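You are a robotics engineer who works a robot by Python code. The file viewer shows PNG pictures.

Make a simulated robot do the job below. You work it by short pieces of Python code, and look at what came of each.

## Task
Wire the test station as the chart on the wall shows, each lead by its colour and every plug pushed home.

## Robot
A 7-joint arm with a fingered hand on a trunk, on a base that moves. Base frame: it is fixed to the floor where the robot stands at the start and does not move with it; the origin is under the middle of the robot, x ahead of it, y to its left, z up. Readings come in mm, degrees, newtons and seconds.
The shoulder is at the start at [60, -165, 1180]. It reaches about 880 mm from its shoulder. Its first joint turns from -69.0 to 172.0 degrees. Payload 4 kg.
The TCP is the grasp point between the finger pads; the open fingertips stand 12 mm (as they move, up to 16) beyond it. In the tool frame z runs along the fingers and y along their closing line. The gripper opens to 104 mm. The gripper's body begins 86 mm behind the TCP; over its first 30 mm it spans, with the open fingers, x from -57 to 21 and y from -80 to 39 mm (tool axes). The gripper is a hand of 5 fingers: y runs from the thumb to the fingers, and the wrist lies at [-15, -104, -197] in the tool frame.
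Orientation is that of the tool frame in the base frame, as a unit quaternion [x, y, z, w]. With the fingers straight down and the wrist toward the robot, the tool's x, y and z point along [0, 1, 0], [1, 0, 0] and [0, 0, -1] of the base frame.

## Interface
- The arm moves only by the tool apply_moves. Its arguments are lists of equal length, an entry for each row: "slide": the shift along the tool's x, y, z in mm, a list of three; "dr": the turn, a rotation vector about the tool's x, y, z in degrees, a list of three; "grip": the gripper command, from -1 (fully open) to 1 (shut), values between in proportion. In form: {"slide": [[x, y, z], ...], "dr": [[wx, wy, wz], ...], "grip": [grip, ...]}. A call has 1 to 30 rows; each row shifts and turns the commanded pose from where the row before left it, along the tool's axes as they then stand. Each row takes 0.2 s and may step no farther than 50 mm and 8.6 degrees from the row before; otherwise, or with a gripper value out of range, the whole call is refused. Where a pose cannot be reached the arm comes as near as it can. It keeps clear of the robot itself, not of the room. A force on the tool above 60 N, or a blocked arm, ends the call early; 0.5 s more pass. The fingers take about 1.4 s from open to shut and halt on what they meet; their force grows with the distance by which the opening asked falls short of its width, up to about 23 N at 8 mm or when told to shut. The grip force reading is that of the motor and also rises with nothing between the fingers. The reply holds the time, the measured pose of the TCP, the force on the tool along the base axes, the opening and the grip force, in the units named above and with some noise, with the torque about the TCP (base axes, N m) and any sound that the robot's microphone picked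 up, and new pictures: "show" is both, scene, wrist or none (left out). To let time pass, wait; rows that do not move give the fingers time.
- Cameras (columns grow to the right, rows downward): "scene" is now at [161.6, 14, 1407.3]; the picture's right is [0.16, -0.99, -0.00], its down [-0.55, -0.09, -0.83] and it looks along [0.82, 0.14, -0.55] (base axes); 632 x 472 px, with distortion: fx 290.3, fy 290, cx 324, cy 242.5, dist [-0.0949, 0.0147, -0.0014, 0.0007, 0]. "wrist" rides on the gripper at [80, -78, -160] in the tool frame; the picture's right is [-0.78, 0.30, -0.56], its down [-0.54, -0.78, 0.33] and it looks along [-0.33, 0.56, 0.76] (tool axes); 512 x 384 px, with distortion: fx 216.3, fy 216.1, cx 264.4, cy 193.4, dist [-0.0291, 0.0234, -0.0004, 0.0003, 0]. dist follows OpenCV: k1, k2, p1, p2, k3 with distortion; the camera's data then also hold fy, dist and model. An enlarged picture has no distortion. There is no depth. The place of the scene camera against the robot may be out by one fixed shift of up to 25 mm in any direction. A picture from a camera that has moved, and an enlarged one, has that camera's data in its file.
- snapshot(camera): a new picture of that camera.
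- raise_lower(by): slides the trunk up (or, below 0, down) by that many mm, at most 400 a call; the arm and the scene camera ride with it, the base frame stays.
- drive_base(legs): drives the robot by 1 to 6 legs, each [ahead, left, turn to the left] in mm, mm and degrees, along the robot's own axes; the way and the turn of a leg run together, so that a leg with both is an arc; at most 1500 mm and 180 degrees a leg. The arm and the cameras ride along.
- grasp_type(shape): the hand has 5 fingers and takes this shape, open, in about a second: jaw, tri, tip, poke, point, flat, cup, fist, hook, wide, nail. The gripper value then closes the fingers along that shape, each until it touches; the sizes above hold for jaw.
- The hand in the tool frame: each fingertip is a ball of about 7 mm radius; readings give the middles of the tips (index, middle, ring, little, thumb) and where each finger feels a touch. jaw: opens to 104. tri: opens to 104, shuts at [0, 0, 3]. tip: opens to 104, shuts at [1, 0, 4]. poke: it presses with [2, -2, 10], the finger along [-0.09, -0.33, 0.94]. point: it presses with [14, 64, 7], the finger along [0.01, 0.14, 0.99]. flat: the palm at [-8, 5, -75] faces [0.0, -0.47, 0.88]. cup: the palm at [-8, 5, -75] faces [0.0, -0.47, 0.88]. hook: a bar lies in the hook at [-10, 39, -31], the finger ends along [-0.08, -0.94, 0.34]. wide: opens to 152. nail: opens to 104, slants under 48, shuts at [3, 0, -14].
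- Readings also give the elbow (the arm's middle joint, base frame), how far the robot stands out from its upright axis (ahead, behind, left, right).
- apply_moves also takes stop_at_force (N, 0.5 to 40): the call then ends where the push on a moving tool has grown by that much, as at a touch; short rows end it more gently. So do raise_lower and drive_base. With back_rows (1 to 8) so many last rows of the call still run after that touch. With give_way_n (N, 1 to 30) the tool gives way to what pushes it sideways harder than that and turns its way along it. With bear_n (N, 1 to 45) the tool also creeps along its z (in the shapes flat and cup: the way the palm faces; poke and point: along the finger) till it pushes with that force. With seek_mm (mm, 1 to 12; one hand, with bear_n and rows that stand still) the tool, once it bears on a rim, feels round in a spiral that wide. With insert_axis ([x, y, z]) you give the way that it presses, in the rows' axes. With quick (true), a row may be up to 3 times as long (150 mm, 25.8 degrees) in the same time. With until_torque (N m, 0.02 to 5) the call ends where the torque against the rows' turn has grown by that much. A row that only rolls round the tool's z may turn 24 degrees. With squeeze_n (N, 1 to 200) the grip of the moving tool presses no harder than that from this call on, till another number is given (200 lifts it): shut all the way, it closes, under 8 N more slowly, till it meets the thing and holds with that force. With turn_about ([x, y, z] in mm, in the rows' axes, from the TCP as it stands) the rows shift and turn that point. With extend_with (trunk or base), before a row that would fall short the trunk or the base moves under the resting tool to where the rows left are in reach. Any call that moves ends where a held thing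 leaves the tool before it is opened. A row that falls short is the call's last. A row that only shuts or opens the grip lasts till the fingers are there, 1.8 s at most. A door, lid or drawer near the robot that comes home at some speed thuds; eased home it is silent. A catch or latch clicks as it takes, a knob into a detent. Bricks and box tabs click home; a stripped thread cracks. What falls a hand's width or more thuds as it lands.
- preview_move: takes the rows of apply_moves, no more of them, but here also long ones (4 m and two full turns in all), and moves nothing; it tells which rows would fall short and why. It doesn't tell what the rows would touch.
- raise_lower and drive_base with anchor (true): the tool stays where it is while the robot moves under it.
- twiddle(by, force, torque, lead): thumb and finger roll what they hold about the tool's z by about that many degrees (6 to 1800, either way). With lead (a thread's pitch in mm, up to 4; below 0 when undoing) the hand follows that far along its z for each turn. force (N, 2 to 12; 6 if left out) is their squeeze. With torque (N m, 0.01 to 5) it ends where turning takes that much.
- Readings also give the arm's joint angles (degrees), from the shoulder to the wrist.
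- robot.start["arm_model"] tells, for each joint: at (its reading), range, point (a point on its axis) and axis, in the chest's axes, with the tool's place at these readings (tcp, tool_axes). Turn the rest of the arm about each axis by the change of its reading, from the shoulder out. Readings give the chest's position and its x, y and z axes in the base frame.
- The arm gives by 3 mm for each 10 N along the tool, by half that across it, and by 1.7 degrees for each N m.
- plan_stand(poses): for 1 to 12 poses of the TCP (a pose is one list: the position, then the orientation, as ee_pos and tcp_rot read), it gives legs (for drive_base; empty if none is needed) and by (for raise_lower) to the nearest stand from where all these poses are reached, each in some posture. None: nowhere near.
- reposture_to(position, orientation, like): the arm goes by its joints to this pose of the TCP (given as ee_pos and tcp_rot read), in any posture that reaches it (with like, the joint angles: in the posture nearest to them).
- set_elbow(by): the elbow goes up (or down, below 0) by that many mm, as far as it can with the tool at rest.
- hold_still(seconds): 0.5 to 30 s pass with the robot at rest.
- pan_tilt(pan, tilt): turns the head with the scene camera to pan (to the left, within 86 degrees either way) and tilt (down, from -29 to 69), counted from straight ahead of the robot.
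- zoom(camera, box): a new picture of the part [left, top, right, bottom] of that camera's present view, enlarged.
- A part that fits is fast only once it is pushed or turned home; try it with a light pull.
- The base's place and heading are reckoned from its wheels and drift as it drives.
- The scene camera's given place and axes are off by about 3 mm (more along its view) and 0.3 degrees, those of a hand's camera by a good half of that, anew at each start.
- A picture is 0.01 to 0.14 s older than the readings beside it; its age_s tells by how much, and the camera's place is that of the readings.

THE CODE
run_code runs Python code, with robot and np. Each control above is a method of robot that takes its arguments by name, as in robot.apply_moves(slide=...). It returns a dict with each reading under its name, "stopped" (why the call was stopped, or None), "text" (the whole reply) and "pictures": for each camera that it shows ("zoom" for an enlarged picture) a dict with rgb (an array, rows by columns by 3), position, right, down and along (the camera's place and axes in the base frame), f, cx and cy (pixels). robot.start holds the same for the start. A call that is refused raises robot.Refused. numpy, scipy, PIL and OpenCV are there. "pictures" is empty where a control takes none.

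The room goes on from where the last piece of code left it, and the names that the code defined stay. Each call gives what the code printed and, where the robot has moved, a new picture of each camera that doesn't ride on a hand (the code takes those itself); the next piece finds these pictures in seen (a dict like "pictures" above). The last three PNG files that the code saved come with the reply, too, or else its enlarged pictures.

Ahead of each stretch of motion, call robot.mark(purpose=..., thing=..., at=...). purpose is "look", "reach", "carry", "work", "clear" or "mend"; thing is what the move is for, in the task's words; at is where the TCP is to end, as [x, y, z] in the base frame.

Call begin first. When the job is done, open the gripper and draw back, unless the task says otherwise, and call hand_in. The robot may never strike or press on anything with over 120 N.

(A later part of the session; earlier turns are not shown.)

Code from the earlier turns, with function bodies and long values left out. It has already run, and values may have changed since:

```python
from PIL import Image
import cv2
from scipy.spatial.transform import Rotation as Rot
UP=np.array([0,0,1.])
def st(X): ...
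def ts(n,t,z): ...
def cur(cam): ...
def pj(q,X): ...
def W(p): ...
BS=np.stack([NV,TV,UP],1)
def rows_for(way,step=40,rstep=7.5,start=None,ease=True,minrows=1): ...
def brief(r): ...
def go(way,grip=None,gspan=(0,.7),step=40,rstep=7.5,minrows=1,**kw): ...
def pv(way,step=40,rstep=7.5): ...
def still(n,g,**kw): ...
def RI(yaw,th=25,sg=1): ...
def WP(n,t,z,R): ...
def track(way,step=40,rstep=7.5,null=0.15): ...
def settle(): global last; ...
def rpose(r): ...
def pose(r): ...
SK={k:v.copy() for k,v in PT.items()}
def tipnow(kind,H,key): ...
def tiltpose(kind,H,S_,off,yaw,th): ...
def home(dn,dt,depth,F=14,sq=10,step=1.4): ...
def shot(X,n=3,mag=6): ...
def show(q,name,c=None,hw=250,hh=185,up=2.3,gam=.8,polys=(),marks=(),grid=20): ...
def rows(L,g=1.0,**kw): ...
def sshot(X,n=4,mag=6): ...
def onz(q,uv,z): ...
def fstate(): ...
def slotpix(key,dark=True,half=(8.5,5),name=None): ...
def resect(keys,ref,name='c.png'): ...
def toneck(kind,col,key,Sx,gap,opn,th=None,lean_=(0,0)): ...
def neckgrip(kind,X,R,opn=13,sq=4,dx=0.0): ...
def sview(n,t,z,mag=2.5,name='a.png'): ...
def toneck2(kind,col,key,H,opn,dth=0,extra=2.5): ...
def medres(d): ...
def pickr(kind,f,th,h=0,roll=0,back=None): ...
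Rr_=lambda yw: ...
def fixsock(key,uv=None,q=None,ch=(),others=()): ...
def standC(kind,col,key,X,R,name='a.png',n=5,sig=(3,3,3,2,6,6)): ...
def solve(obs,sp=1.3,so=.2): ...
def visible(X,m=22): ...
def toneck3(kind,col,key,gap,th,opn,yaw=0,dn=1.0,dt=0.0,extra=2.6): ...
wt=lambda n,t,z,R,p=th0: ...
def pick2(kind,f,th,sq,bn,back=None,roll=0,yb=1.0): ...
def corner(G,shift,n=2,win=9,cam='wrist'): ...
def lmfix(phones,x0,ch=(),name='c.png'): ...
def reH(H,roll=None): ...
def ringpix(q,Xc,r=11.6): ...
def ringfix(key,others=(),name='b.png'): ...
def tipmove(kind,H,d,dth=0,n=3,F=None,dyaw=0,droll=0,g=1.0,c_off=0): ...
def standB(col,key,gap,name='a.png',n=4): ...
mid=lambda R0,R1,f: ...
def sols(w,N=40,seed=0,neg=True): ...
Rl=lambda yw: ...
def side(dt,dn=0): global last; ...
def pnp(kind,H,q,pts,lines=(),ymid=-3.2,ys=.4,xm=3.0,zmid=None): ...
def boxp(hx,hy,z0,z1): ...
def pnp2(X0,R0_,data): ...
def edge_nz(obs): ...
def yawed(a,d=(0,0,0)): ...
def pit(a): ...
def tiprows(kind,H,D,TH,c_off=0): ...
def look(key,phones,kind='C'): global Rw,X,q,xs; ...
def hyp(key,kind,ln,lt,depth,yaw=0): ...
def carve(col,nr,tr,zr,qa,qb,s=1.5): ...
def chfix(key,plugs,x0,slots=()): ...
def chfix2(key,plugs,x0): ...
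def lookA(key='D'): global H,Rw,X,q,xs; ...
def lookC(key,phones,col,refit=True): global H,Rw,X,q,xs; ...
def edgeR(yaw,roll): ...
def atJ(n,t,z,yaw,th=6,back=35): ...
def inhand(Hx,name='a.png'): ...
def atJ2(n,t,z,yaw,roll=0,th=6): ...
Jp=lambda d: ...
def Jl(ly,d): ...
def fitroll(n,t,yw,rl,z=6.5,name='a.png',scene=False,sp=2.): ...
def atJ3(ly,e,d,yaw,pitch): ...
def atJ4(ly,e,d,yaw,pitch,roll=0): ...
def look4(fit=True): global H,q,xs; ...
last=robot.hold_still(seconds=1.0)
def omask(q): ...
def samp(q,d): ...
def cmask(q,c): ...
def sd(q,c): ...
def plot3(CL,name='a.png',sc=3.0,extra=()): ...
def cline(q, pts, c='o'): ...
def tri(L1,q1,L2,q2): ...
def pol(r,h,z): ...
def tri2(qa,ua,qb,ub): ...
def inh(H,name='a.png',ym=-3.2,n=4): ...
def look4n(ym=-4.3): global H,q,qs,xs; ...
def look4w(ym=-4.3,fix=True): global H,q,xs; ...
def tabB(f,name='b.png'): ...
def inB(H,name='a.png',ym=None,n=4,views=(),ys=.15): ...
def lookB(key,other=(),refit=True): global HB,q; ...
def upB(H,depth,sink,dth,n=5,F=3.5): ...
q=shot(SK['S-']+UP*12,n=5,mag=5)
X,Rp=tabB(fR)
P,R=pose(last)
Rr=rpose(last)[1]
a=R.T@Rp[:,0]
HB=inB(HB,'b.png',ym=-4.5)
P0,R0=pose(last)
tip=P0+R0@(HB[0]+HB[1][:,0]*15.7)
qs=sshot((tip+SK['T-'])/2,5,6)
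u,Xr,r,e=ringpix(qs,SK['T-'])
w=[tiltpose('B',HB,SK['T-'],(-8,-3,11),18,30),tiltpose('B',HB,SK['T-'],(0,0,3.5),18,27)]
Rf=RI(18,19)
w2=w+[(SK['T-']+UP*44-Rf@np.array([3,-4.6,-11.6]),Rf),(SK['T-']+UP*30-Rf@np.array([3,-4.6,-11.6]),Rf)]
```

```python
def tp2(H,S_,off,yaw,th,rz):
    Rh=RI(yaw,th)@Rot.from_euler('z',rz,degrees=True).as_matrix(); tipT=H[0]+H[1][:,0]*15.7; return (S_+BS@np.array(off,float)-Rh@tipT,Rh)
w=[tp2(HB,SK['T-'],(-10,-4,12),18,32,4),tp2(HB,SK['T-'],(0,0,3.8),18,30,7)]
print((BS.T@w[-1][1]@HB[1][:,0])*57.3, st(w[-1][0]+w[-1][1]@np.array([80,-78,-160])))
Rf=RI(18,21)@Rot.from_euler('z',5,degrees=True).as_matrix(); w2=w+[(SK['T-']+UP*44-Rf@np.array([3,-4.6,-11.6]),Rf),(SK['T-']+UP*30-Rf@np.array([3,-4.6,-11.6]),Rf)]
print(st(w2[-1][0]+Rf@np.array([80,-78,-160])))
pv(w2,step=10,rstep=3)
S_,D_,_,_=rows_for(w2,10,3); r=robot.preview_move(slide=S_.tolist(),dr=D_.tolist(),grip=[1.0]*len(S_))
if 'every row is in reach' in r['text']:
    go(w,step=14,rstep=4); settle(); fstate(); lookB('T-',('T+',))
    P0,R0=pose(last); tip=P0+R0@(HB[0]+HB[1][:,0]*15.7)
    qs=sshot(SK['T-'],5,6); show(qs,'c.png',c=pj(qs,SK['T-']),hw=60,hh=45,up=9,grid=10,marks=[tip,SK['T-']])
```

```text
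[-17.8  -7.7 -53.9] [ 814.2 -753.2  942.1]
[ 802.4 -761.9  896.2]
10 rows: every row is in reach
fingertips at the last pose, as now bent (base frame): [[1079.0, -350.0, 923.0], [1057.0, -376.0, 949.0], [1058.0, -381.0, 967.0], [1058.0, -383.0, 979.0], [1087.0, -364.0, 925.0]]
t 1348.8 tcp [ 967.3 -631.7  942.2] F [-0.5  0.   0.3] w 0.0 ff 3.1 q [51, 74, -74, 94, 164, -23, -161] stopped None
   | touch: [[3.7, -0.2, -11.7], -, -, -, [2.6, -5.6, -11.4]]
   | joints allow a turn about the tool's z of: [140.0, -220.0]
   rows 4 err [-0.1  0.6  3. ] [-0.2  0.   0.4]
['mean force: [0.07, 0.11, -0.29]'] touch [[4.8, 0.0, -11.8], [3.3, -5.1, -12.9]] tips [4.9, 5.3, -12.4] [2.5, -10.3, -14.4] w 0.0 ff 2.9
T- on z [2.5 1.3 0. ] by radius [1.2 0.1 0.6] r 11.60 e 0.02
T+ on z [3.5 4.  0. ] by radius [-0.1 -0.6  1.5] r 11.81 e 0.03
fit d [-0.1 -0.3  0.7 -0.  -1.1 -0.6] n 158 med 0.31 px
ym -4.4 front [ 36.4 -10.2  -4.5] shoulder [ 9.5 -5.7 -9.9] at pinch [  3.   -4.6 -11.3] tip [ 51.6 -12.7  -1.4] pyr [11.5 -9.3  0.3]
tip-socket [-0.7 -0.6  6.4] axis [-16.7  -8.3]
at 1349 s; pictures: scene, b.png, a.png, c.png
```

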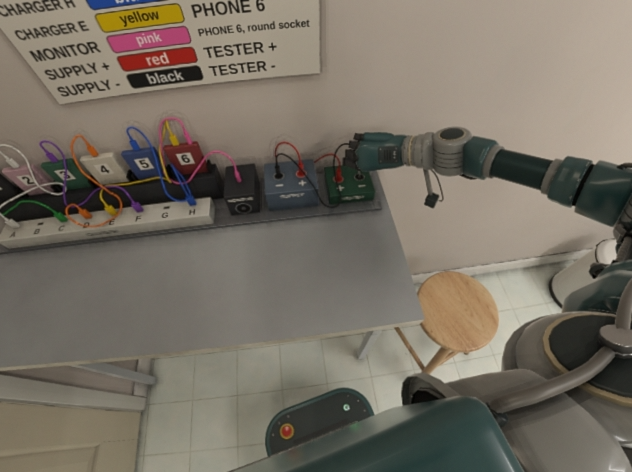

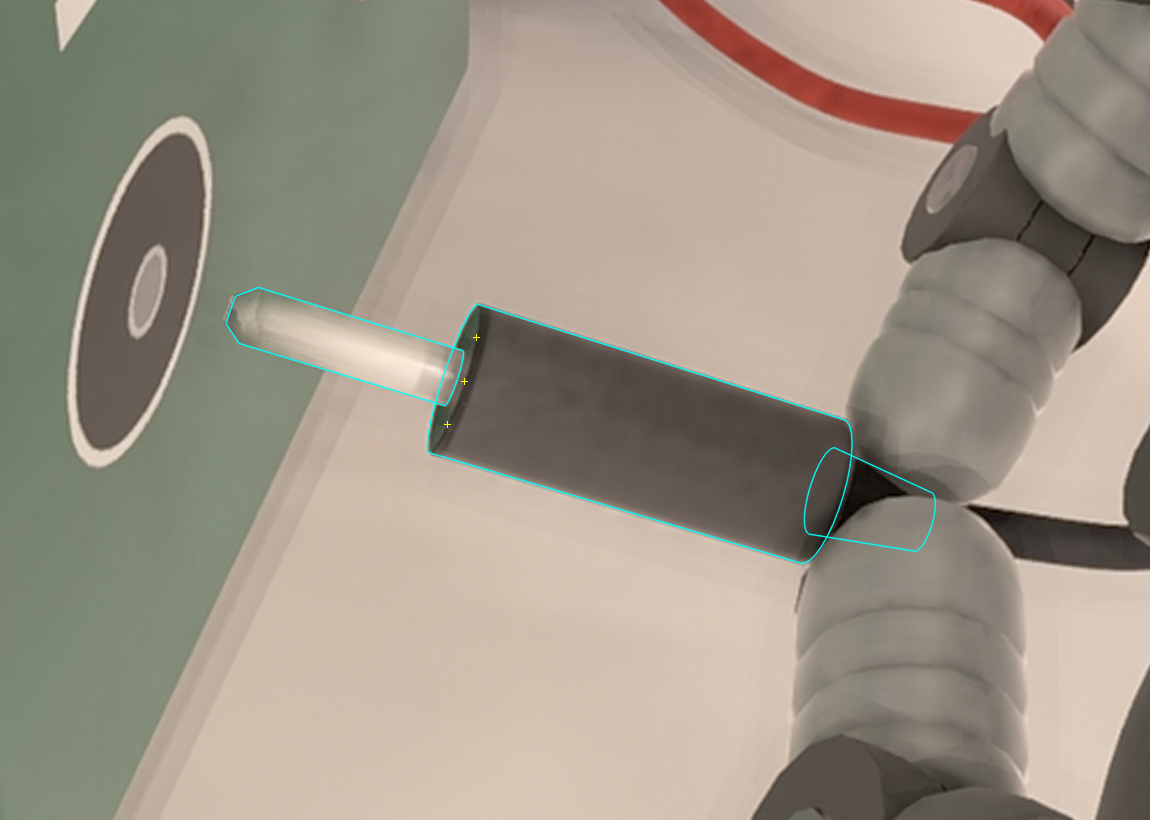

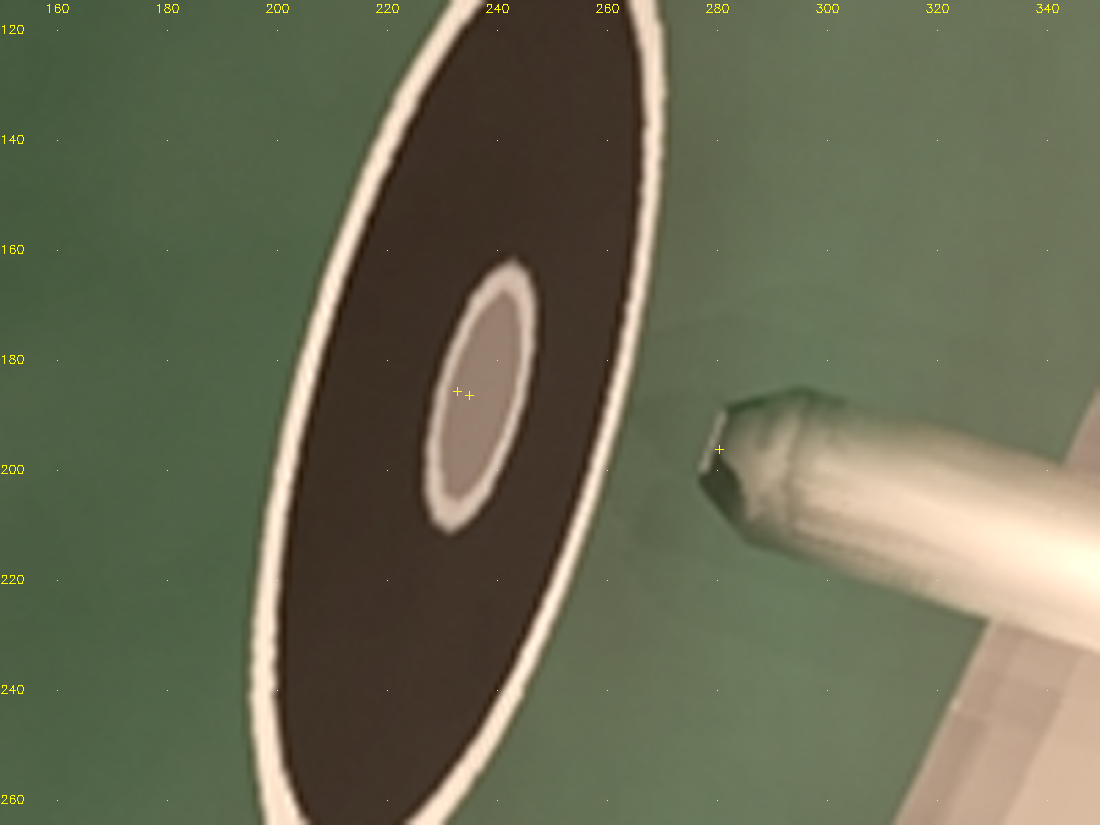

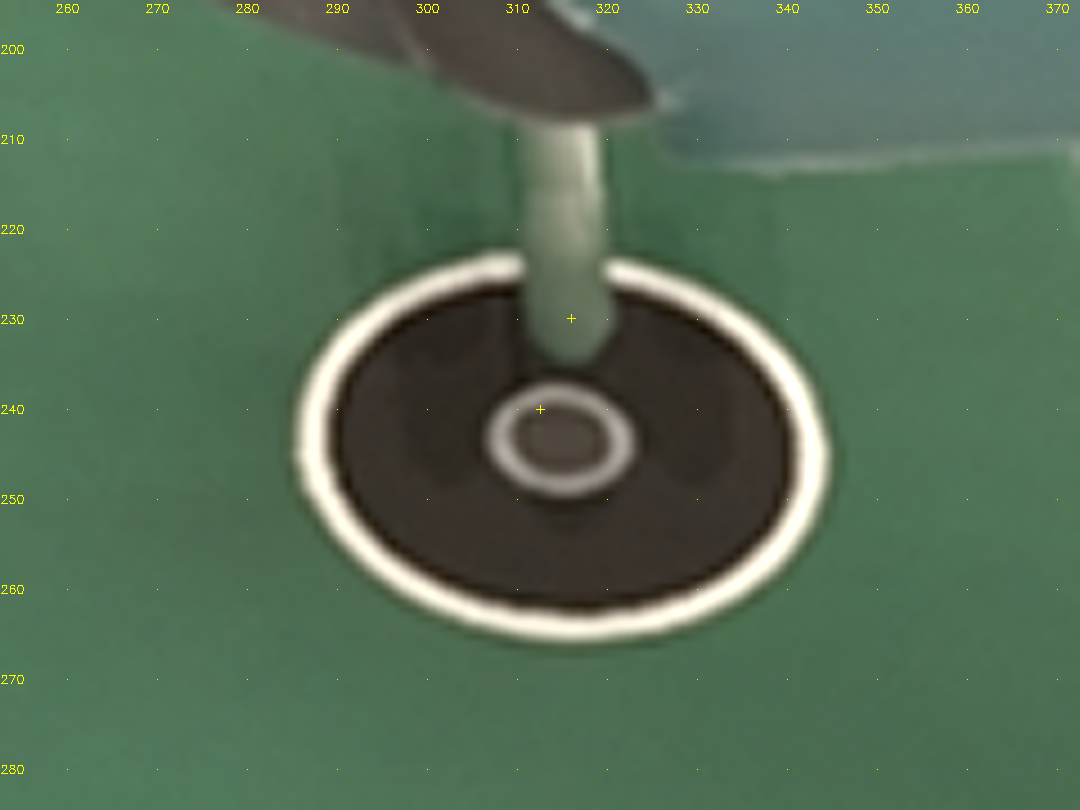

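```python
print(st(last['elbow']))
last=robot.set_elbow(by=-90); brief(last); settle(); fstate(); print(st(last['elbow']))
lookB('T-',('T+',))
P0,R0=pose(last); tip=P0+R0@(HB[0]+HB[1][:,0]*15.7)
qs=sshot(SK['T-'],5,6); show(qs,'c.png',c=pj(qs,SK['T-']),hw=60,hh=45,up=9,grid=10,marks=[tip,SK['T-']])
```

```text
[ 577.6 -931.8 1158.9]
t 1350.9 tcp [ 967.3 -631.7  941.8] F [ 0.6  0.  -0.1] w 0.0 ff 3.4 q [16, 61, -22, 94, 119, -35, -129] stopped None
   | touch: [[4.1, -0.3, -12.0], -, -, -, [2.9, -4.1, -12.0]]
['mean force: [-0.12, 0.03, -0.54]'] touch [[3.8, 0.1, -12.1], [3.6, -5.1, -11.2]] tips [4.9, 5.3, -12.4] [2.5, -10.3, -14.4] w 0.0 ff 2.4
[ 544.7 -912.6 1064.6]
T- on z [0.4 0.4 0. ] by radius [-0.7 -0.5  0.5] r 11.58 e 0.02
T+ on z [3.9 4.5 0. ] by radius [-0.2 -0.7  1.7] r 11.85 e 0.03
fit d [-0.1 -0.1 -0.1 -0.   0.1 -0.2] n 157 med 0.29 px
ym -4.4 front [ 36.3 -10.2  -4.6] shoulder [  9.4  -5.6 -10. ] at pinch [  3.   -4.5 -11.3] tip [ 51.5 -12.8  -1.6] pyr [11.4 -9.5  0.3]
tip-socket [-0.6 -0.5  6.2] axis [-16.8  -8.4]
at 1351 s; pictures: scene, b.png, a.png, c.png
```

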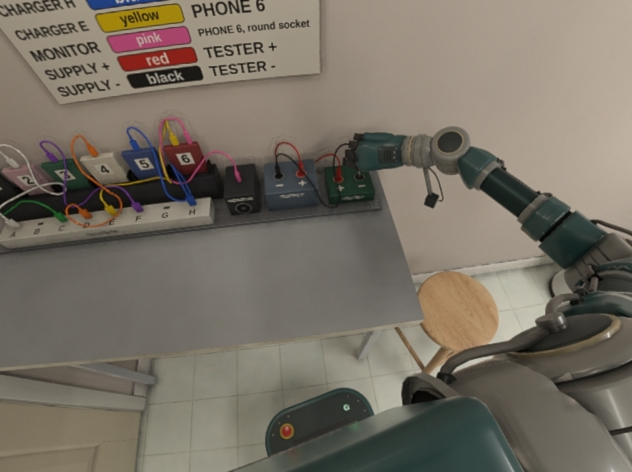

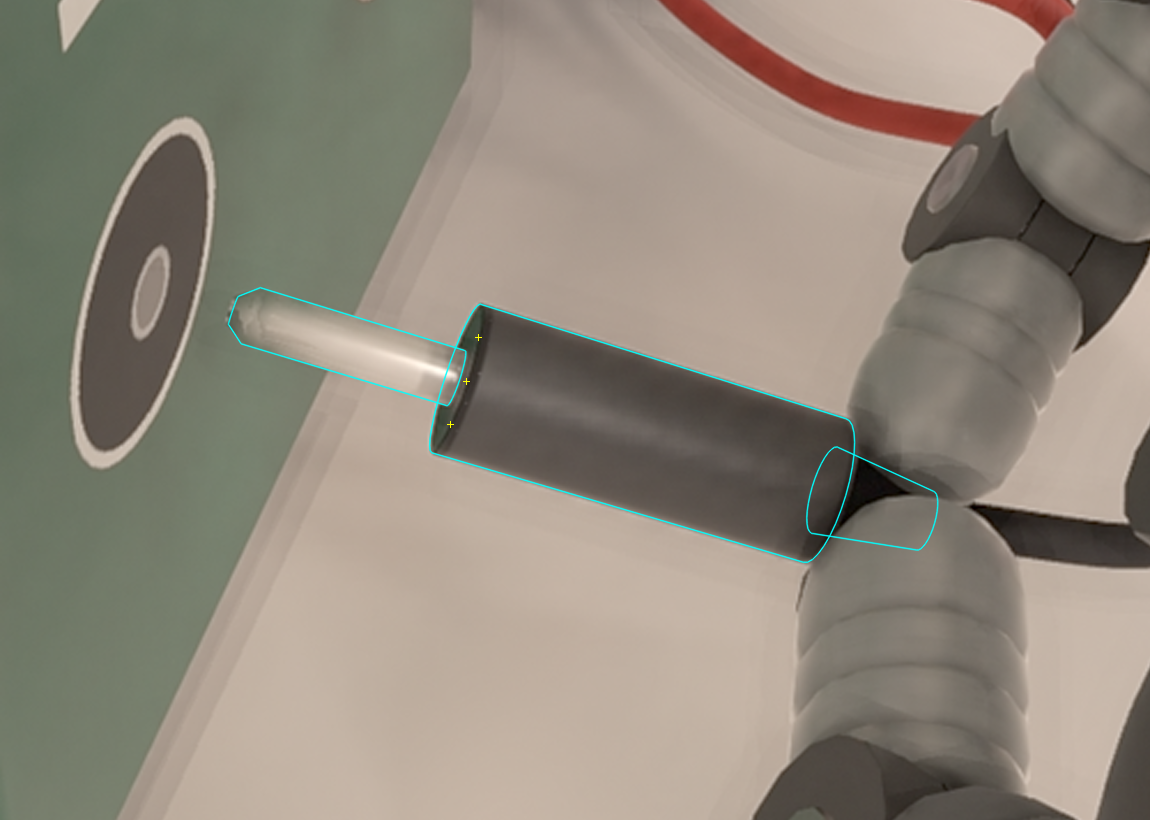

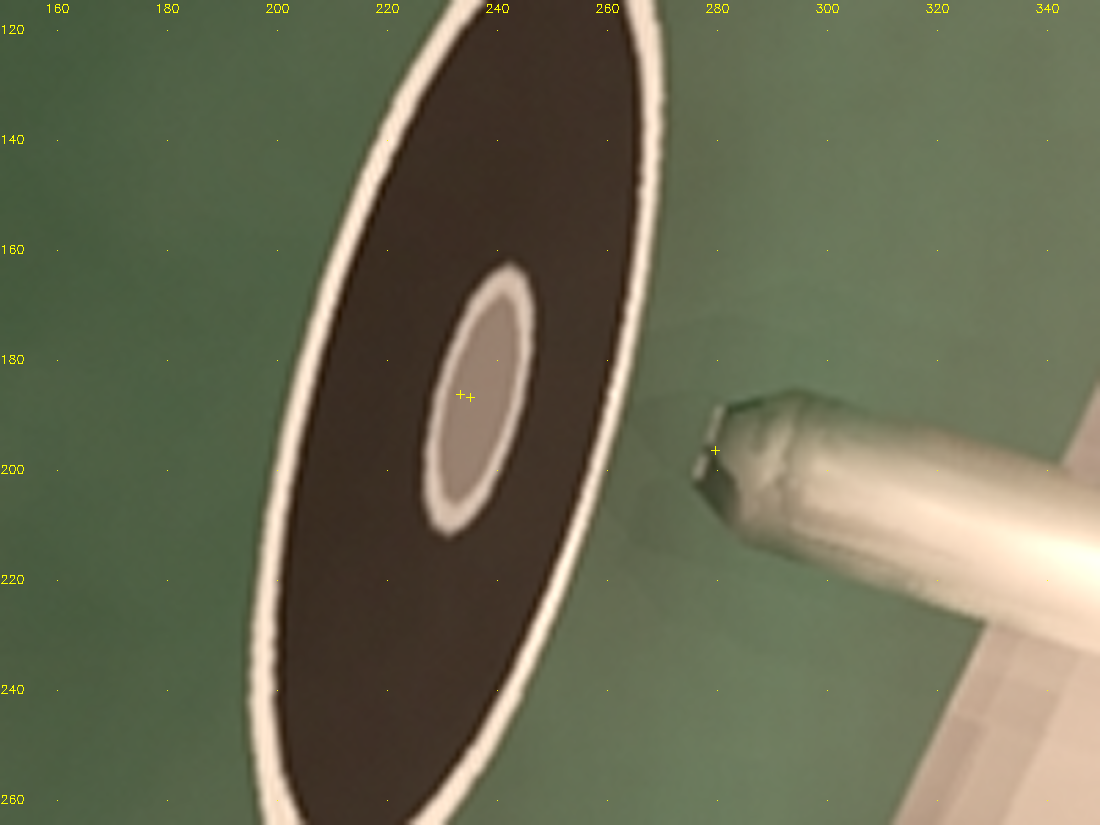

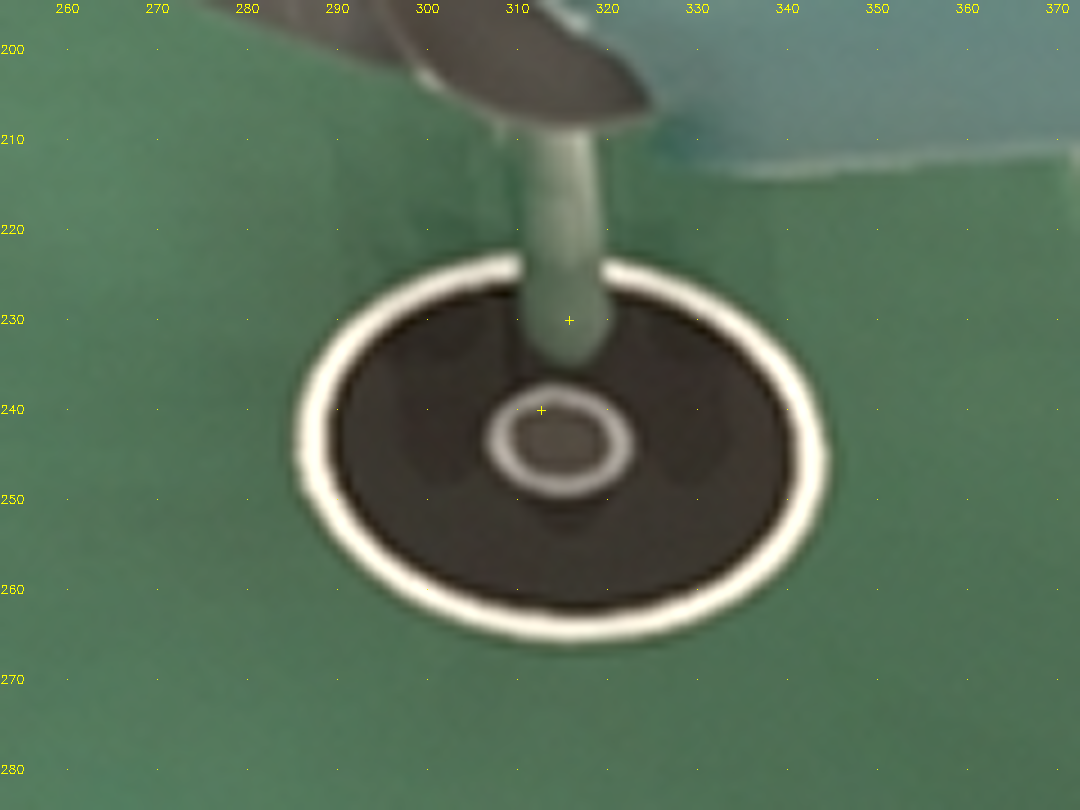

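```python
a=tri2(q,(236.5,187),qs,(314.7,243.3)); b=tri2(q,(278.8,195.7),qs,(315.8,233.2)); d=b[0]-a[0]; print(a,b,d)
d=(d+np.array([-0.6,-0.5,6.2]))/2
robot.mark(purpose='work',thing='black plug into TESTER minus',at=(SK['T-']+UP*33.5-pose(last)[1]@np.array([3,-4.6,-11.6])).tolist())
e=np.array([0.2,0.1])-d[:2]
L=[(e[0]*.6,e[1]*.6,-2.0),(e[0],e[1],-3.8),(e[0],e[1],-5.3)]+[(e[0]-.28*(z-.5),e[1]-.14*(z-.5),-d[2]-z) for z in (0.5,1.6,2.7,3.8)]
tipmove('B',HB,L,F=2.8); settle(); fstate()
HB=inB(HB,'b.png',ym=-4.5); tipnow('B',HB,'T-')
q=shot(SK['T-']+UP*3,n=6); show(q,'a.png',c=pj(q,SK['T-']+UP*2),hw=100,hh=75,up=5.5,grid=20)
```

```text
(array([ 942.3, -646.8,  891.3]), np.float64(1.1)) (array([ 942.3, -646.7,  897. ]), np.float64(1.0)) [0.  0.1 5.7]
t 1353.2 tcp [ 967.7 -631.5  931.3] F [0.5 0.2 0.4] w 0.0 ff 3.2 q [15, 60, -22, 93, 119, -35, -131] stopped None
   | touch: [[4.1, -0.4, -11.0], -, -, -, [4.3, -4.2, -11.6]]
   | joints allow a turn about the tool's z of: [150.0, -220.0]
['mean force: [-0.03, -0.17, 0.01]'] touch [[3.6, 0.4, -10.0], [4.6, -5.9, -9.3]] tips [4.9, 5.3, -12.4] [2.5, -10.3, -14.4] w 0.0 ff 3.0
fit d [-0.1 -0.5 -0.2 -0.   2.4 -0.9] n 150 med 0.26 px
ym -4.5 front [ 36.2 -10.7  -4.9] shoulder [ 9.2 -5.7 -9.1] at pinch [  3.   -4.6 -10.1] tip [ 51.5 -13.6  -2.5] pyr [  8.9 -10.4   0.7]
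tip-socket [-0.9 -1.3 -4.2] axis [-18.9 -10. ]
at 1354 s; pictures: scene, b.png, a.png
```

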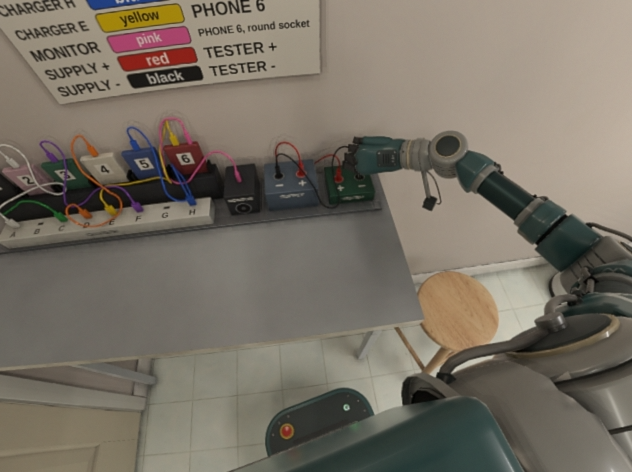

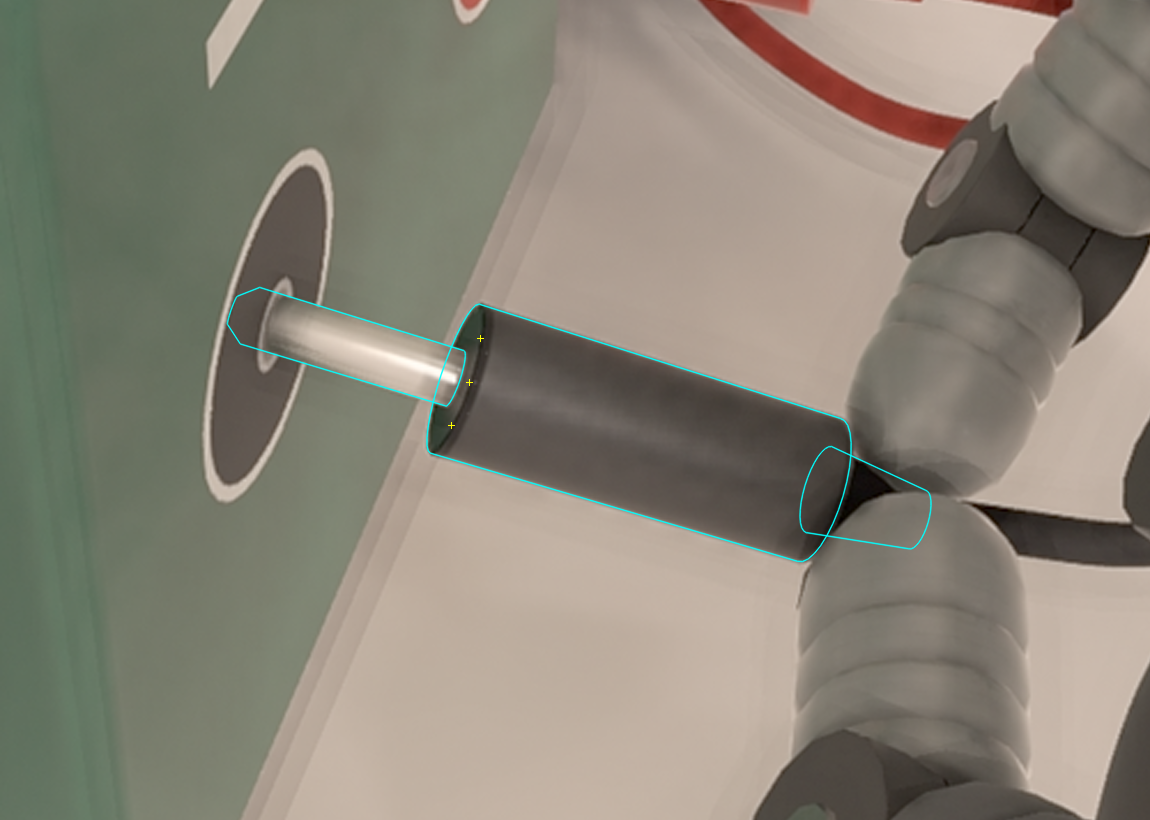

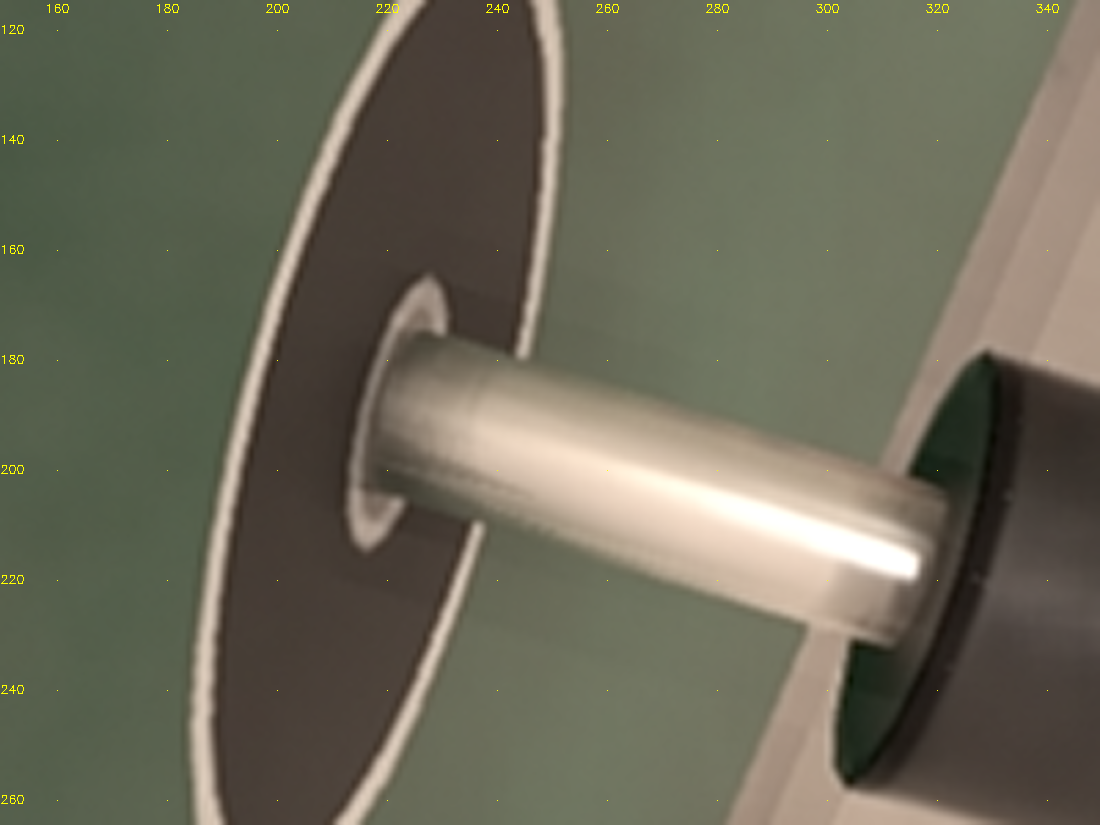

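```python
upB(HB,3.5,2.8,-8,n=6,F=3.5); settle(); fstate()
P0,R0=pose(last); print('neck-socket',st(P0+R0@np.array([3,-4.6,-10.6])-SK['T-']))
o=ringfix('T-',name='c.png')
X,Rq=standB('black','T-',10.0); print(R0.T@(X-Rq[:,0]*33.5-P0))
```

```text
[-15.8  -8.4   0.7] 49.90042583494926
t 1355.4 tcp [ 950.3 -640.7  933.6] F [-0.1  0.7  1.7] w 0.0 ff 3.2 q [4, 56, -11, 96, 125, -35, -145] stopped None
   | touch: [[3.7, 0.0, -9.8], -, -, -, [4.5, -6.5, -9.7]]
   | joints allow a turn about the tool's z of: [140.0, -220.0]
['mean force: [0.32, 0.22, 1.62]'] touch [[3.4, 0.1, -9.1], [4.1, -6.5, -9.0]] tips [3.5, 4.4, -13.2] [1.3, -10.8, -14.1] w 0.0 ff 3.1
neck-socket [-2.7 -1.9 43.1]
T- on z [4.5 0.5 0. ] by radius [10.8  5.6 -0.8] r 11.00 e 0.02
fit d [-0.1 -0.8 -1.1 -0.  -5.2  4.9] n 98 med 0.48 px
T- front-socket [-1.1 -0.8 10.1] axis n,t [5.2 4.9] | neck-socket [-4.2 -3.7 43.9] neck-NK in tool [ 0.5 -3.2  0.3]
[  3.4  -5.9 -12.4]
at 1356 s; pictures: scene, c.png, a.png
```

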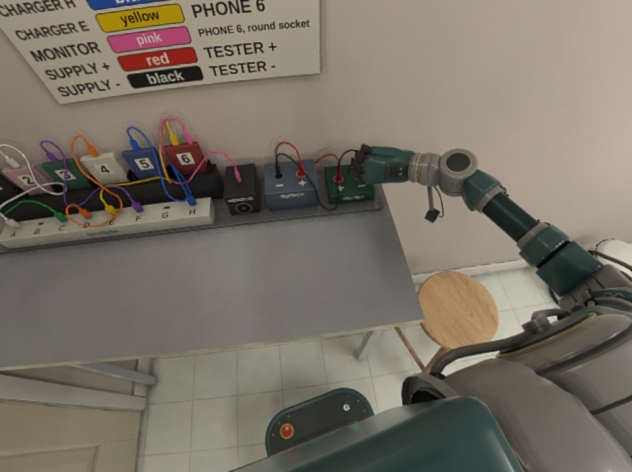

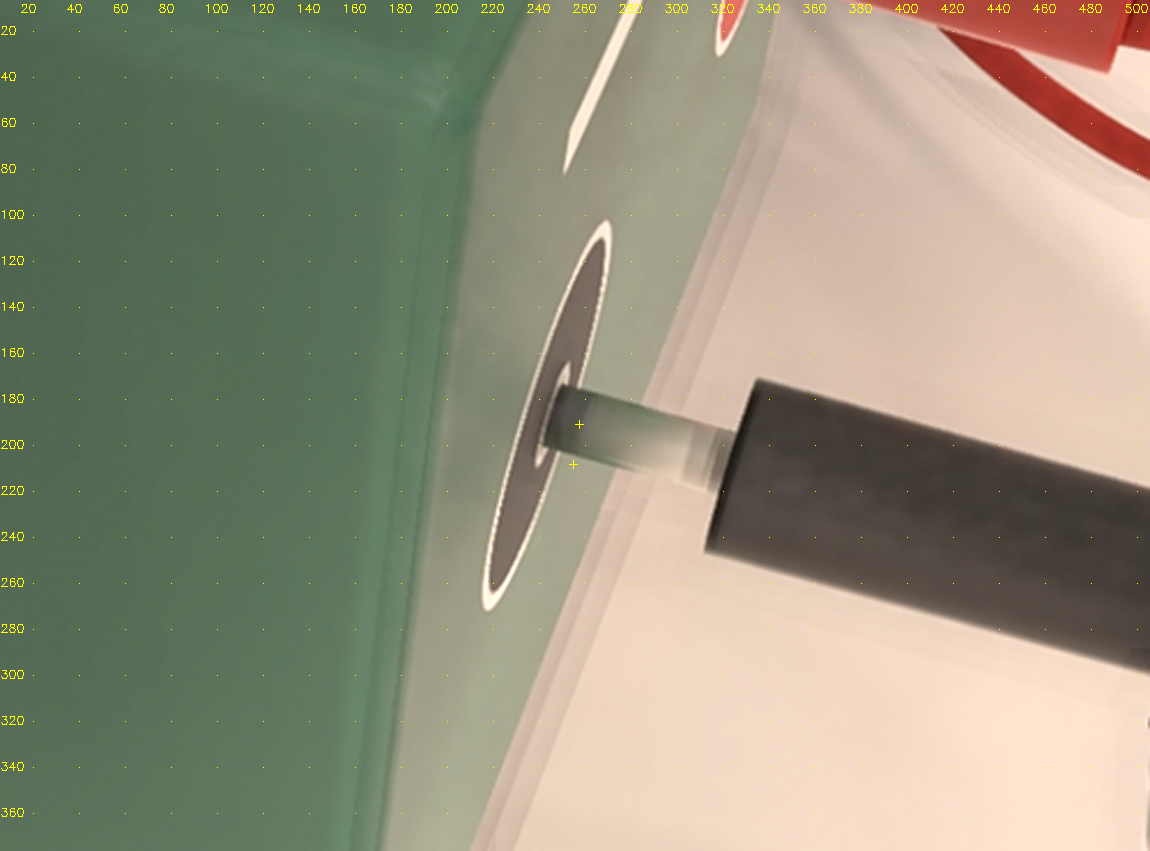

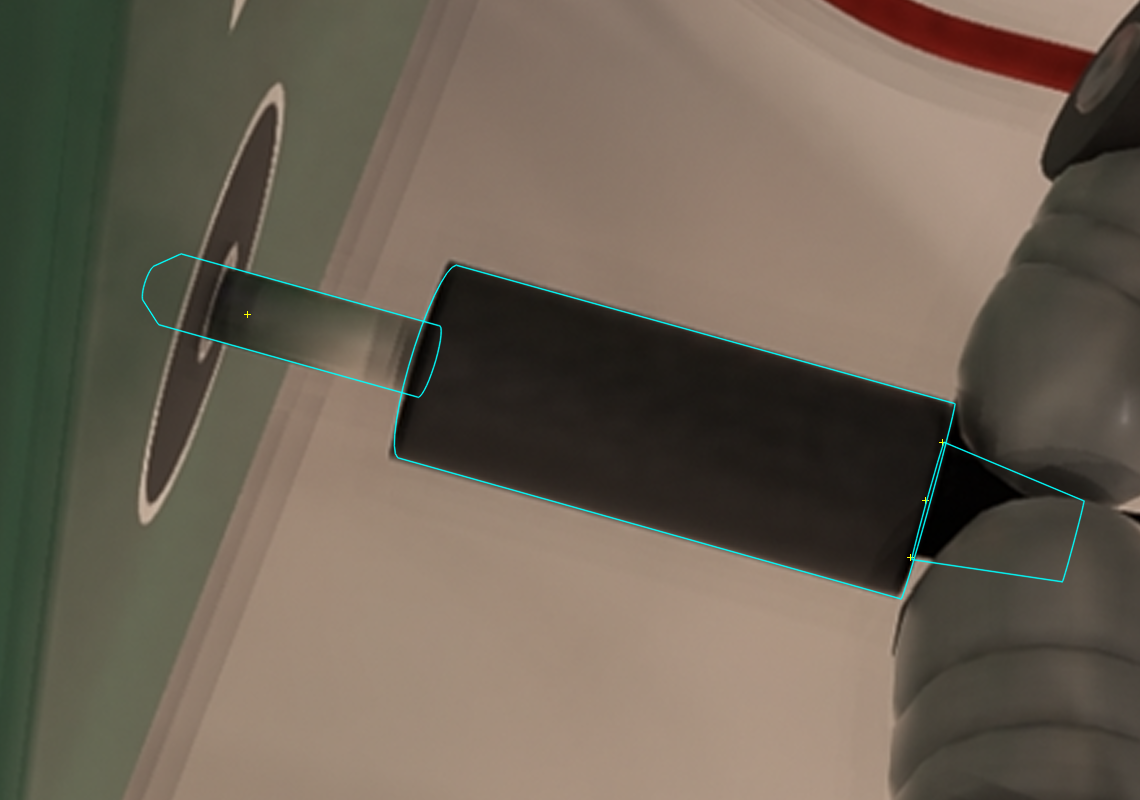

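```python
SK['T-']=ts(942.0,-646.7,889.8)
rows([(0.3,0.3,-0.8),(0.2,0.3,-1.0)]+[(0,0,-1.0)]*3,1.0,stop_at_force=5,squeeze_n=7); settle(); fstate()
q=shot(SK['T-']+UP*20,n=5,mag=5); show(q,'a.png',hw=220,hh=160,up=2.6,grid=0,gam=.6)
```

```text
t 1357.2 tcp [ 952.6 -638.9  929.9] F [ 0.5 -0.5  1.2] w 0.0 ff 6.8 q [4, 56, -11, 95, 125, -35, -145] stopped None
   | touch: [[4.2, 0.3, -8.4], -, -, -, [5.7, -5.2, -7.8]]
   | joints allow a turn about the tool's z of: [140.0, -230.0]
['mean force: [0.31, -0.07, 2.51]'] touch [[2.6, -0.4, -7.4], [6.0, -5.5, -8.2]] tips [3.5, 4.4, -13.2] [1.8, -9.9, -15.2] w 0.0 ff 6.8
at 1358 s; pictures: scene, a.png
```

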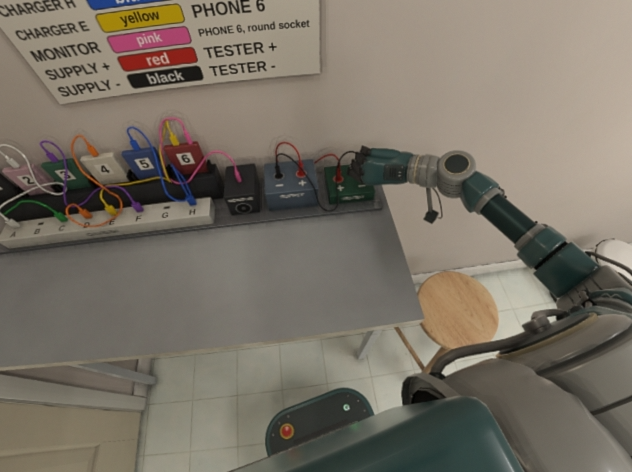

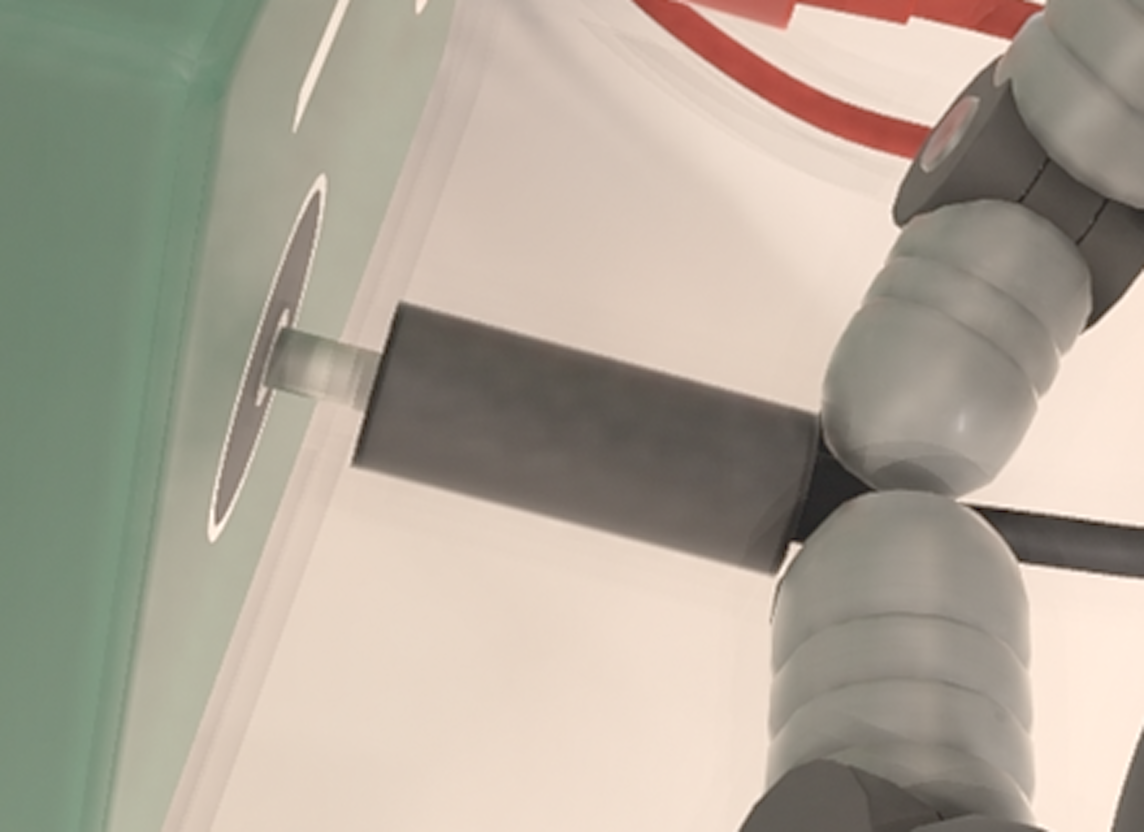

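```python
home(0.8,0.25,10.5,F=11,sq=7); print([l for l in last['text'].split('\n') if 'heard' in l]); settle(); fstate()
q=shot(SK['T-']+UP*16,n=5,mag=5); show(q,'a.png',hw=220,hh=160,up=2.6,grid=0,gam=.6)
```

```text
t 1360.2 tcp [ 952.9 -638.6  923.5] F [-2.5 -1.3  0. ] w 0.0 ff 6.2 q [4, 55, -11, 94, 124, -35, -146] stopped stopped in row 9: the force on the tool changed by as much as was asked; the commanded pose now lies on the row's line, as far along as the tool got
   | touch: [[3.4, 0.2, -8.7], -, -, -, [5.5, -6.2, -7.8]]
   | joints allow a turn about the tool's z of: [140.0, -230.0]
   | stopped in row 9: the force on the tool changed by as much as was asked; the commanded pose now lies on the row's line, as far along as the tool got
[]
['mean force: [-1.75, -2.73, 0.04]'] touch [[3.1, -0.4, -8.9], [5.1, -5.6, -8.1]] tips [3.5, 4.4, -13.2] [1.8, -9.9, -15.2] w 0.0 ff 6.5
at 1361 s; pictures: scene, a.png
```

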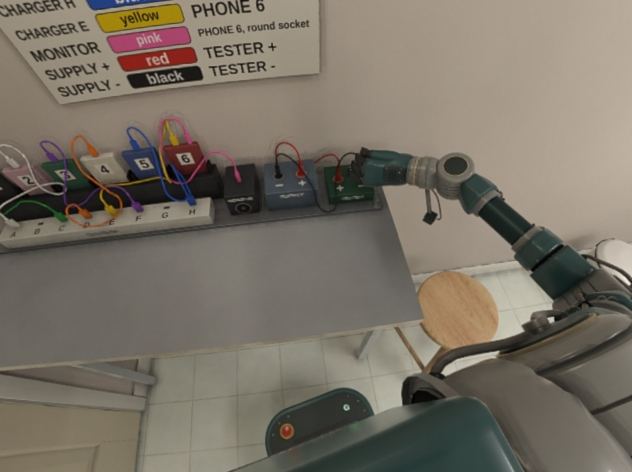

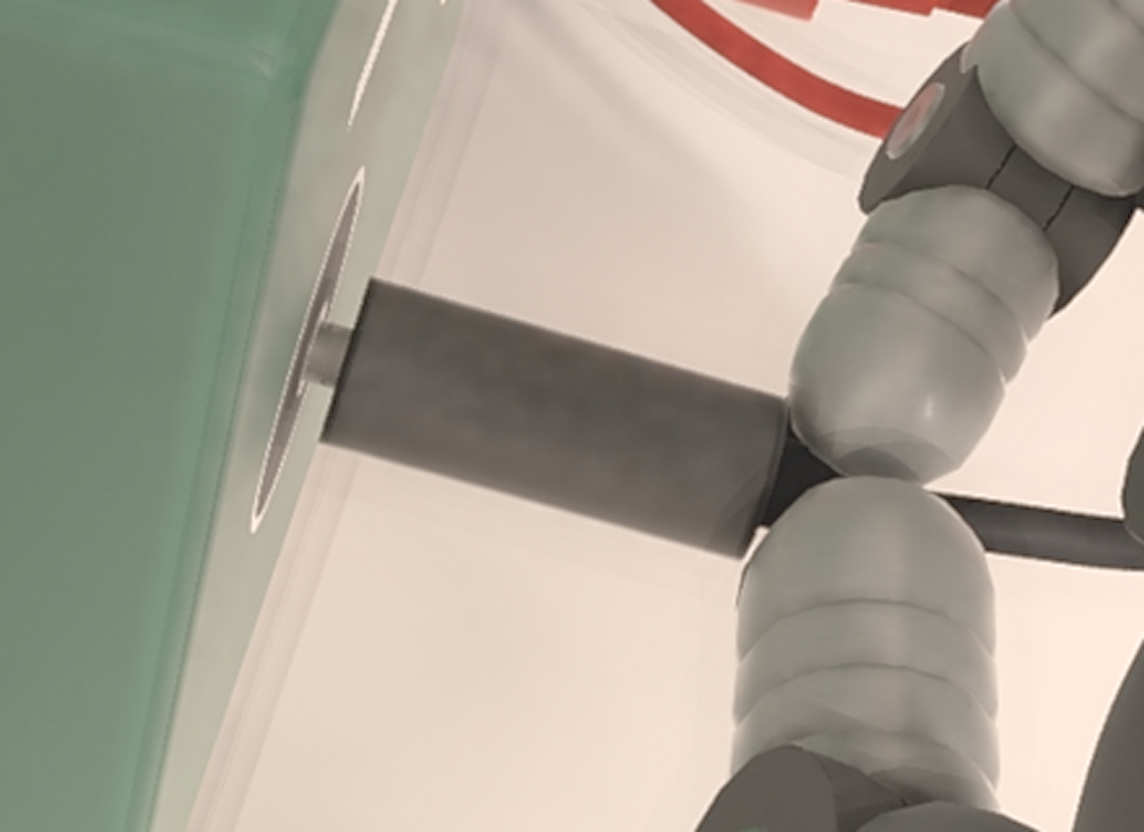

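```python
print(st(np.array([-1.75,-2.73,0])))
rows([(-0.6,-0.55,-0.3),(-0.4,-0.35,-0.9)]+[(0,0,-1.2)]*5,1.0,stop_at_force=14); print([l for l in last['text'].split('\n') if 'heard' in l]); settle(); fstate()
q=shot(SK['T-']+UP*16,n=5,mag=5); show(q,'a.png',hw=220,hh=160,up=2.6,grid=0,gam=.6)
```

```text
[-2.4 -2.1  0. ]
t 1362.4 tcp [ 950.5 -639.4  922.8] F [-0.4 -0.3  8.3] w 0.0 ff 7.1 q [3, 54, -10, 94, 124, -36, -147] stopped None
   | touch: [[4.5, 0.4, -8.7], -, -, -, [5.1, -6.5, -8.6]]
   | joints allow a turn about the tool's z of: [140.0, -230.0]
   | heard: snap
['heard: snap']
['mean force: [0.0, -0.43, 7.51]'] touch [[5.2, 0.3, -8.6], [5.2, -5.7, -8.5]] tips [3.5, 4.4, -13.2] [1.8, -9.9, -15.2] w 0.0 ff 7.0
at 1363 s; pictures: scene, a.png
```

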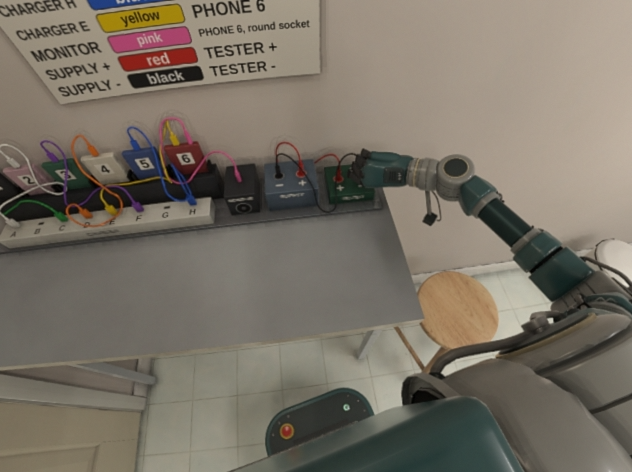

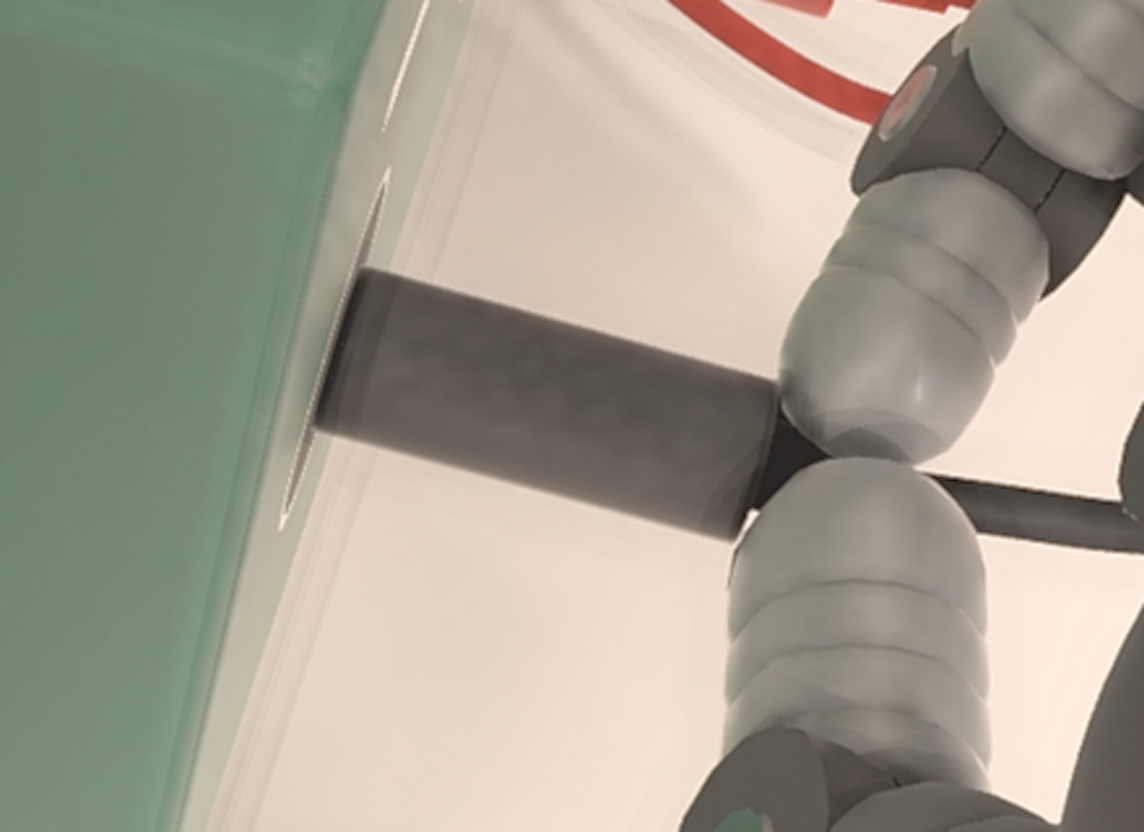

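```python
rows([(0,0,1.1)]*4,1.0,stop_at_force=9.5); settle(); fstate()
q=shot(SK['T-']+UP*16,n=5,mag=5); show(q,'a.png',hw=220,hh=160,up=2.6,grid=0,gam=.6)
Image.fromarray(cv2.resize(np.asarray(cur('wrist')['rgb']),None,fx=2.2,fy=2.2,interpolation=cv2.INTER_CUBIC)).save('b.png')
qs=sshot(ts(920,-605,925),4,6); show(qs,'c.png',hw=250,hh=185,grid=0,gam=.65)
```

```text
t 1364.2 tcp [ 952.8 -639.4  923.1] F [-0.8 -0.5  1.6] w 0.0 ff 3.4 q [3, 54, -10, 94, 124, -36, -146] stopped None
   | touch: [[2.5, 0.7, -9.0], -, -, -, [4.4, -6.4, -9.2]]
   | joints allow a turn about the tool's z of: [140.0, -230.0]
['mean force: [-0.24, 0.07, 0.54]'] touch [[5.5, -0.8, -9.8], [5.5, -5.2, -9.4]] tips [4.2, 4.0, -12.2] [2.0, -10.6, -15.7] w 0.0 ff 3.0
at 1365 s; pictures: scene, a.png, b.png, c.png
```

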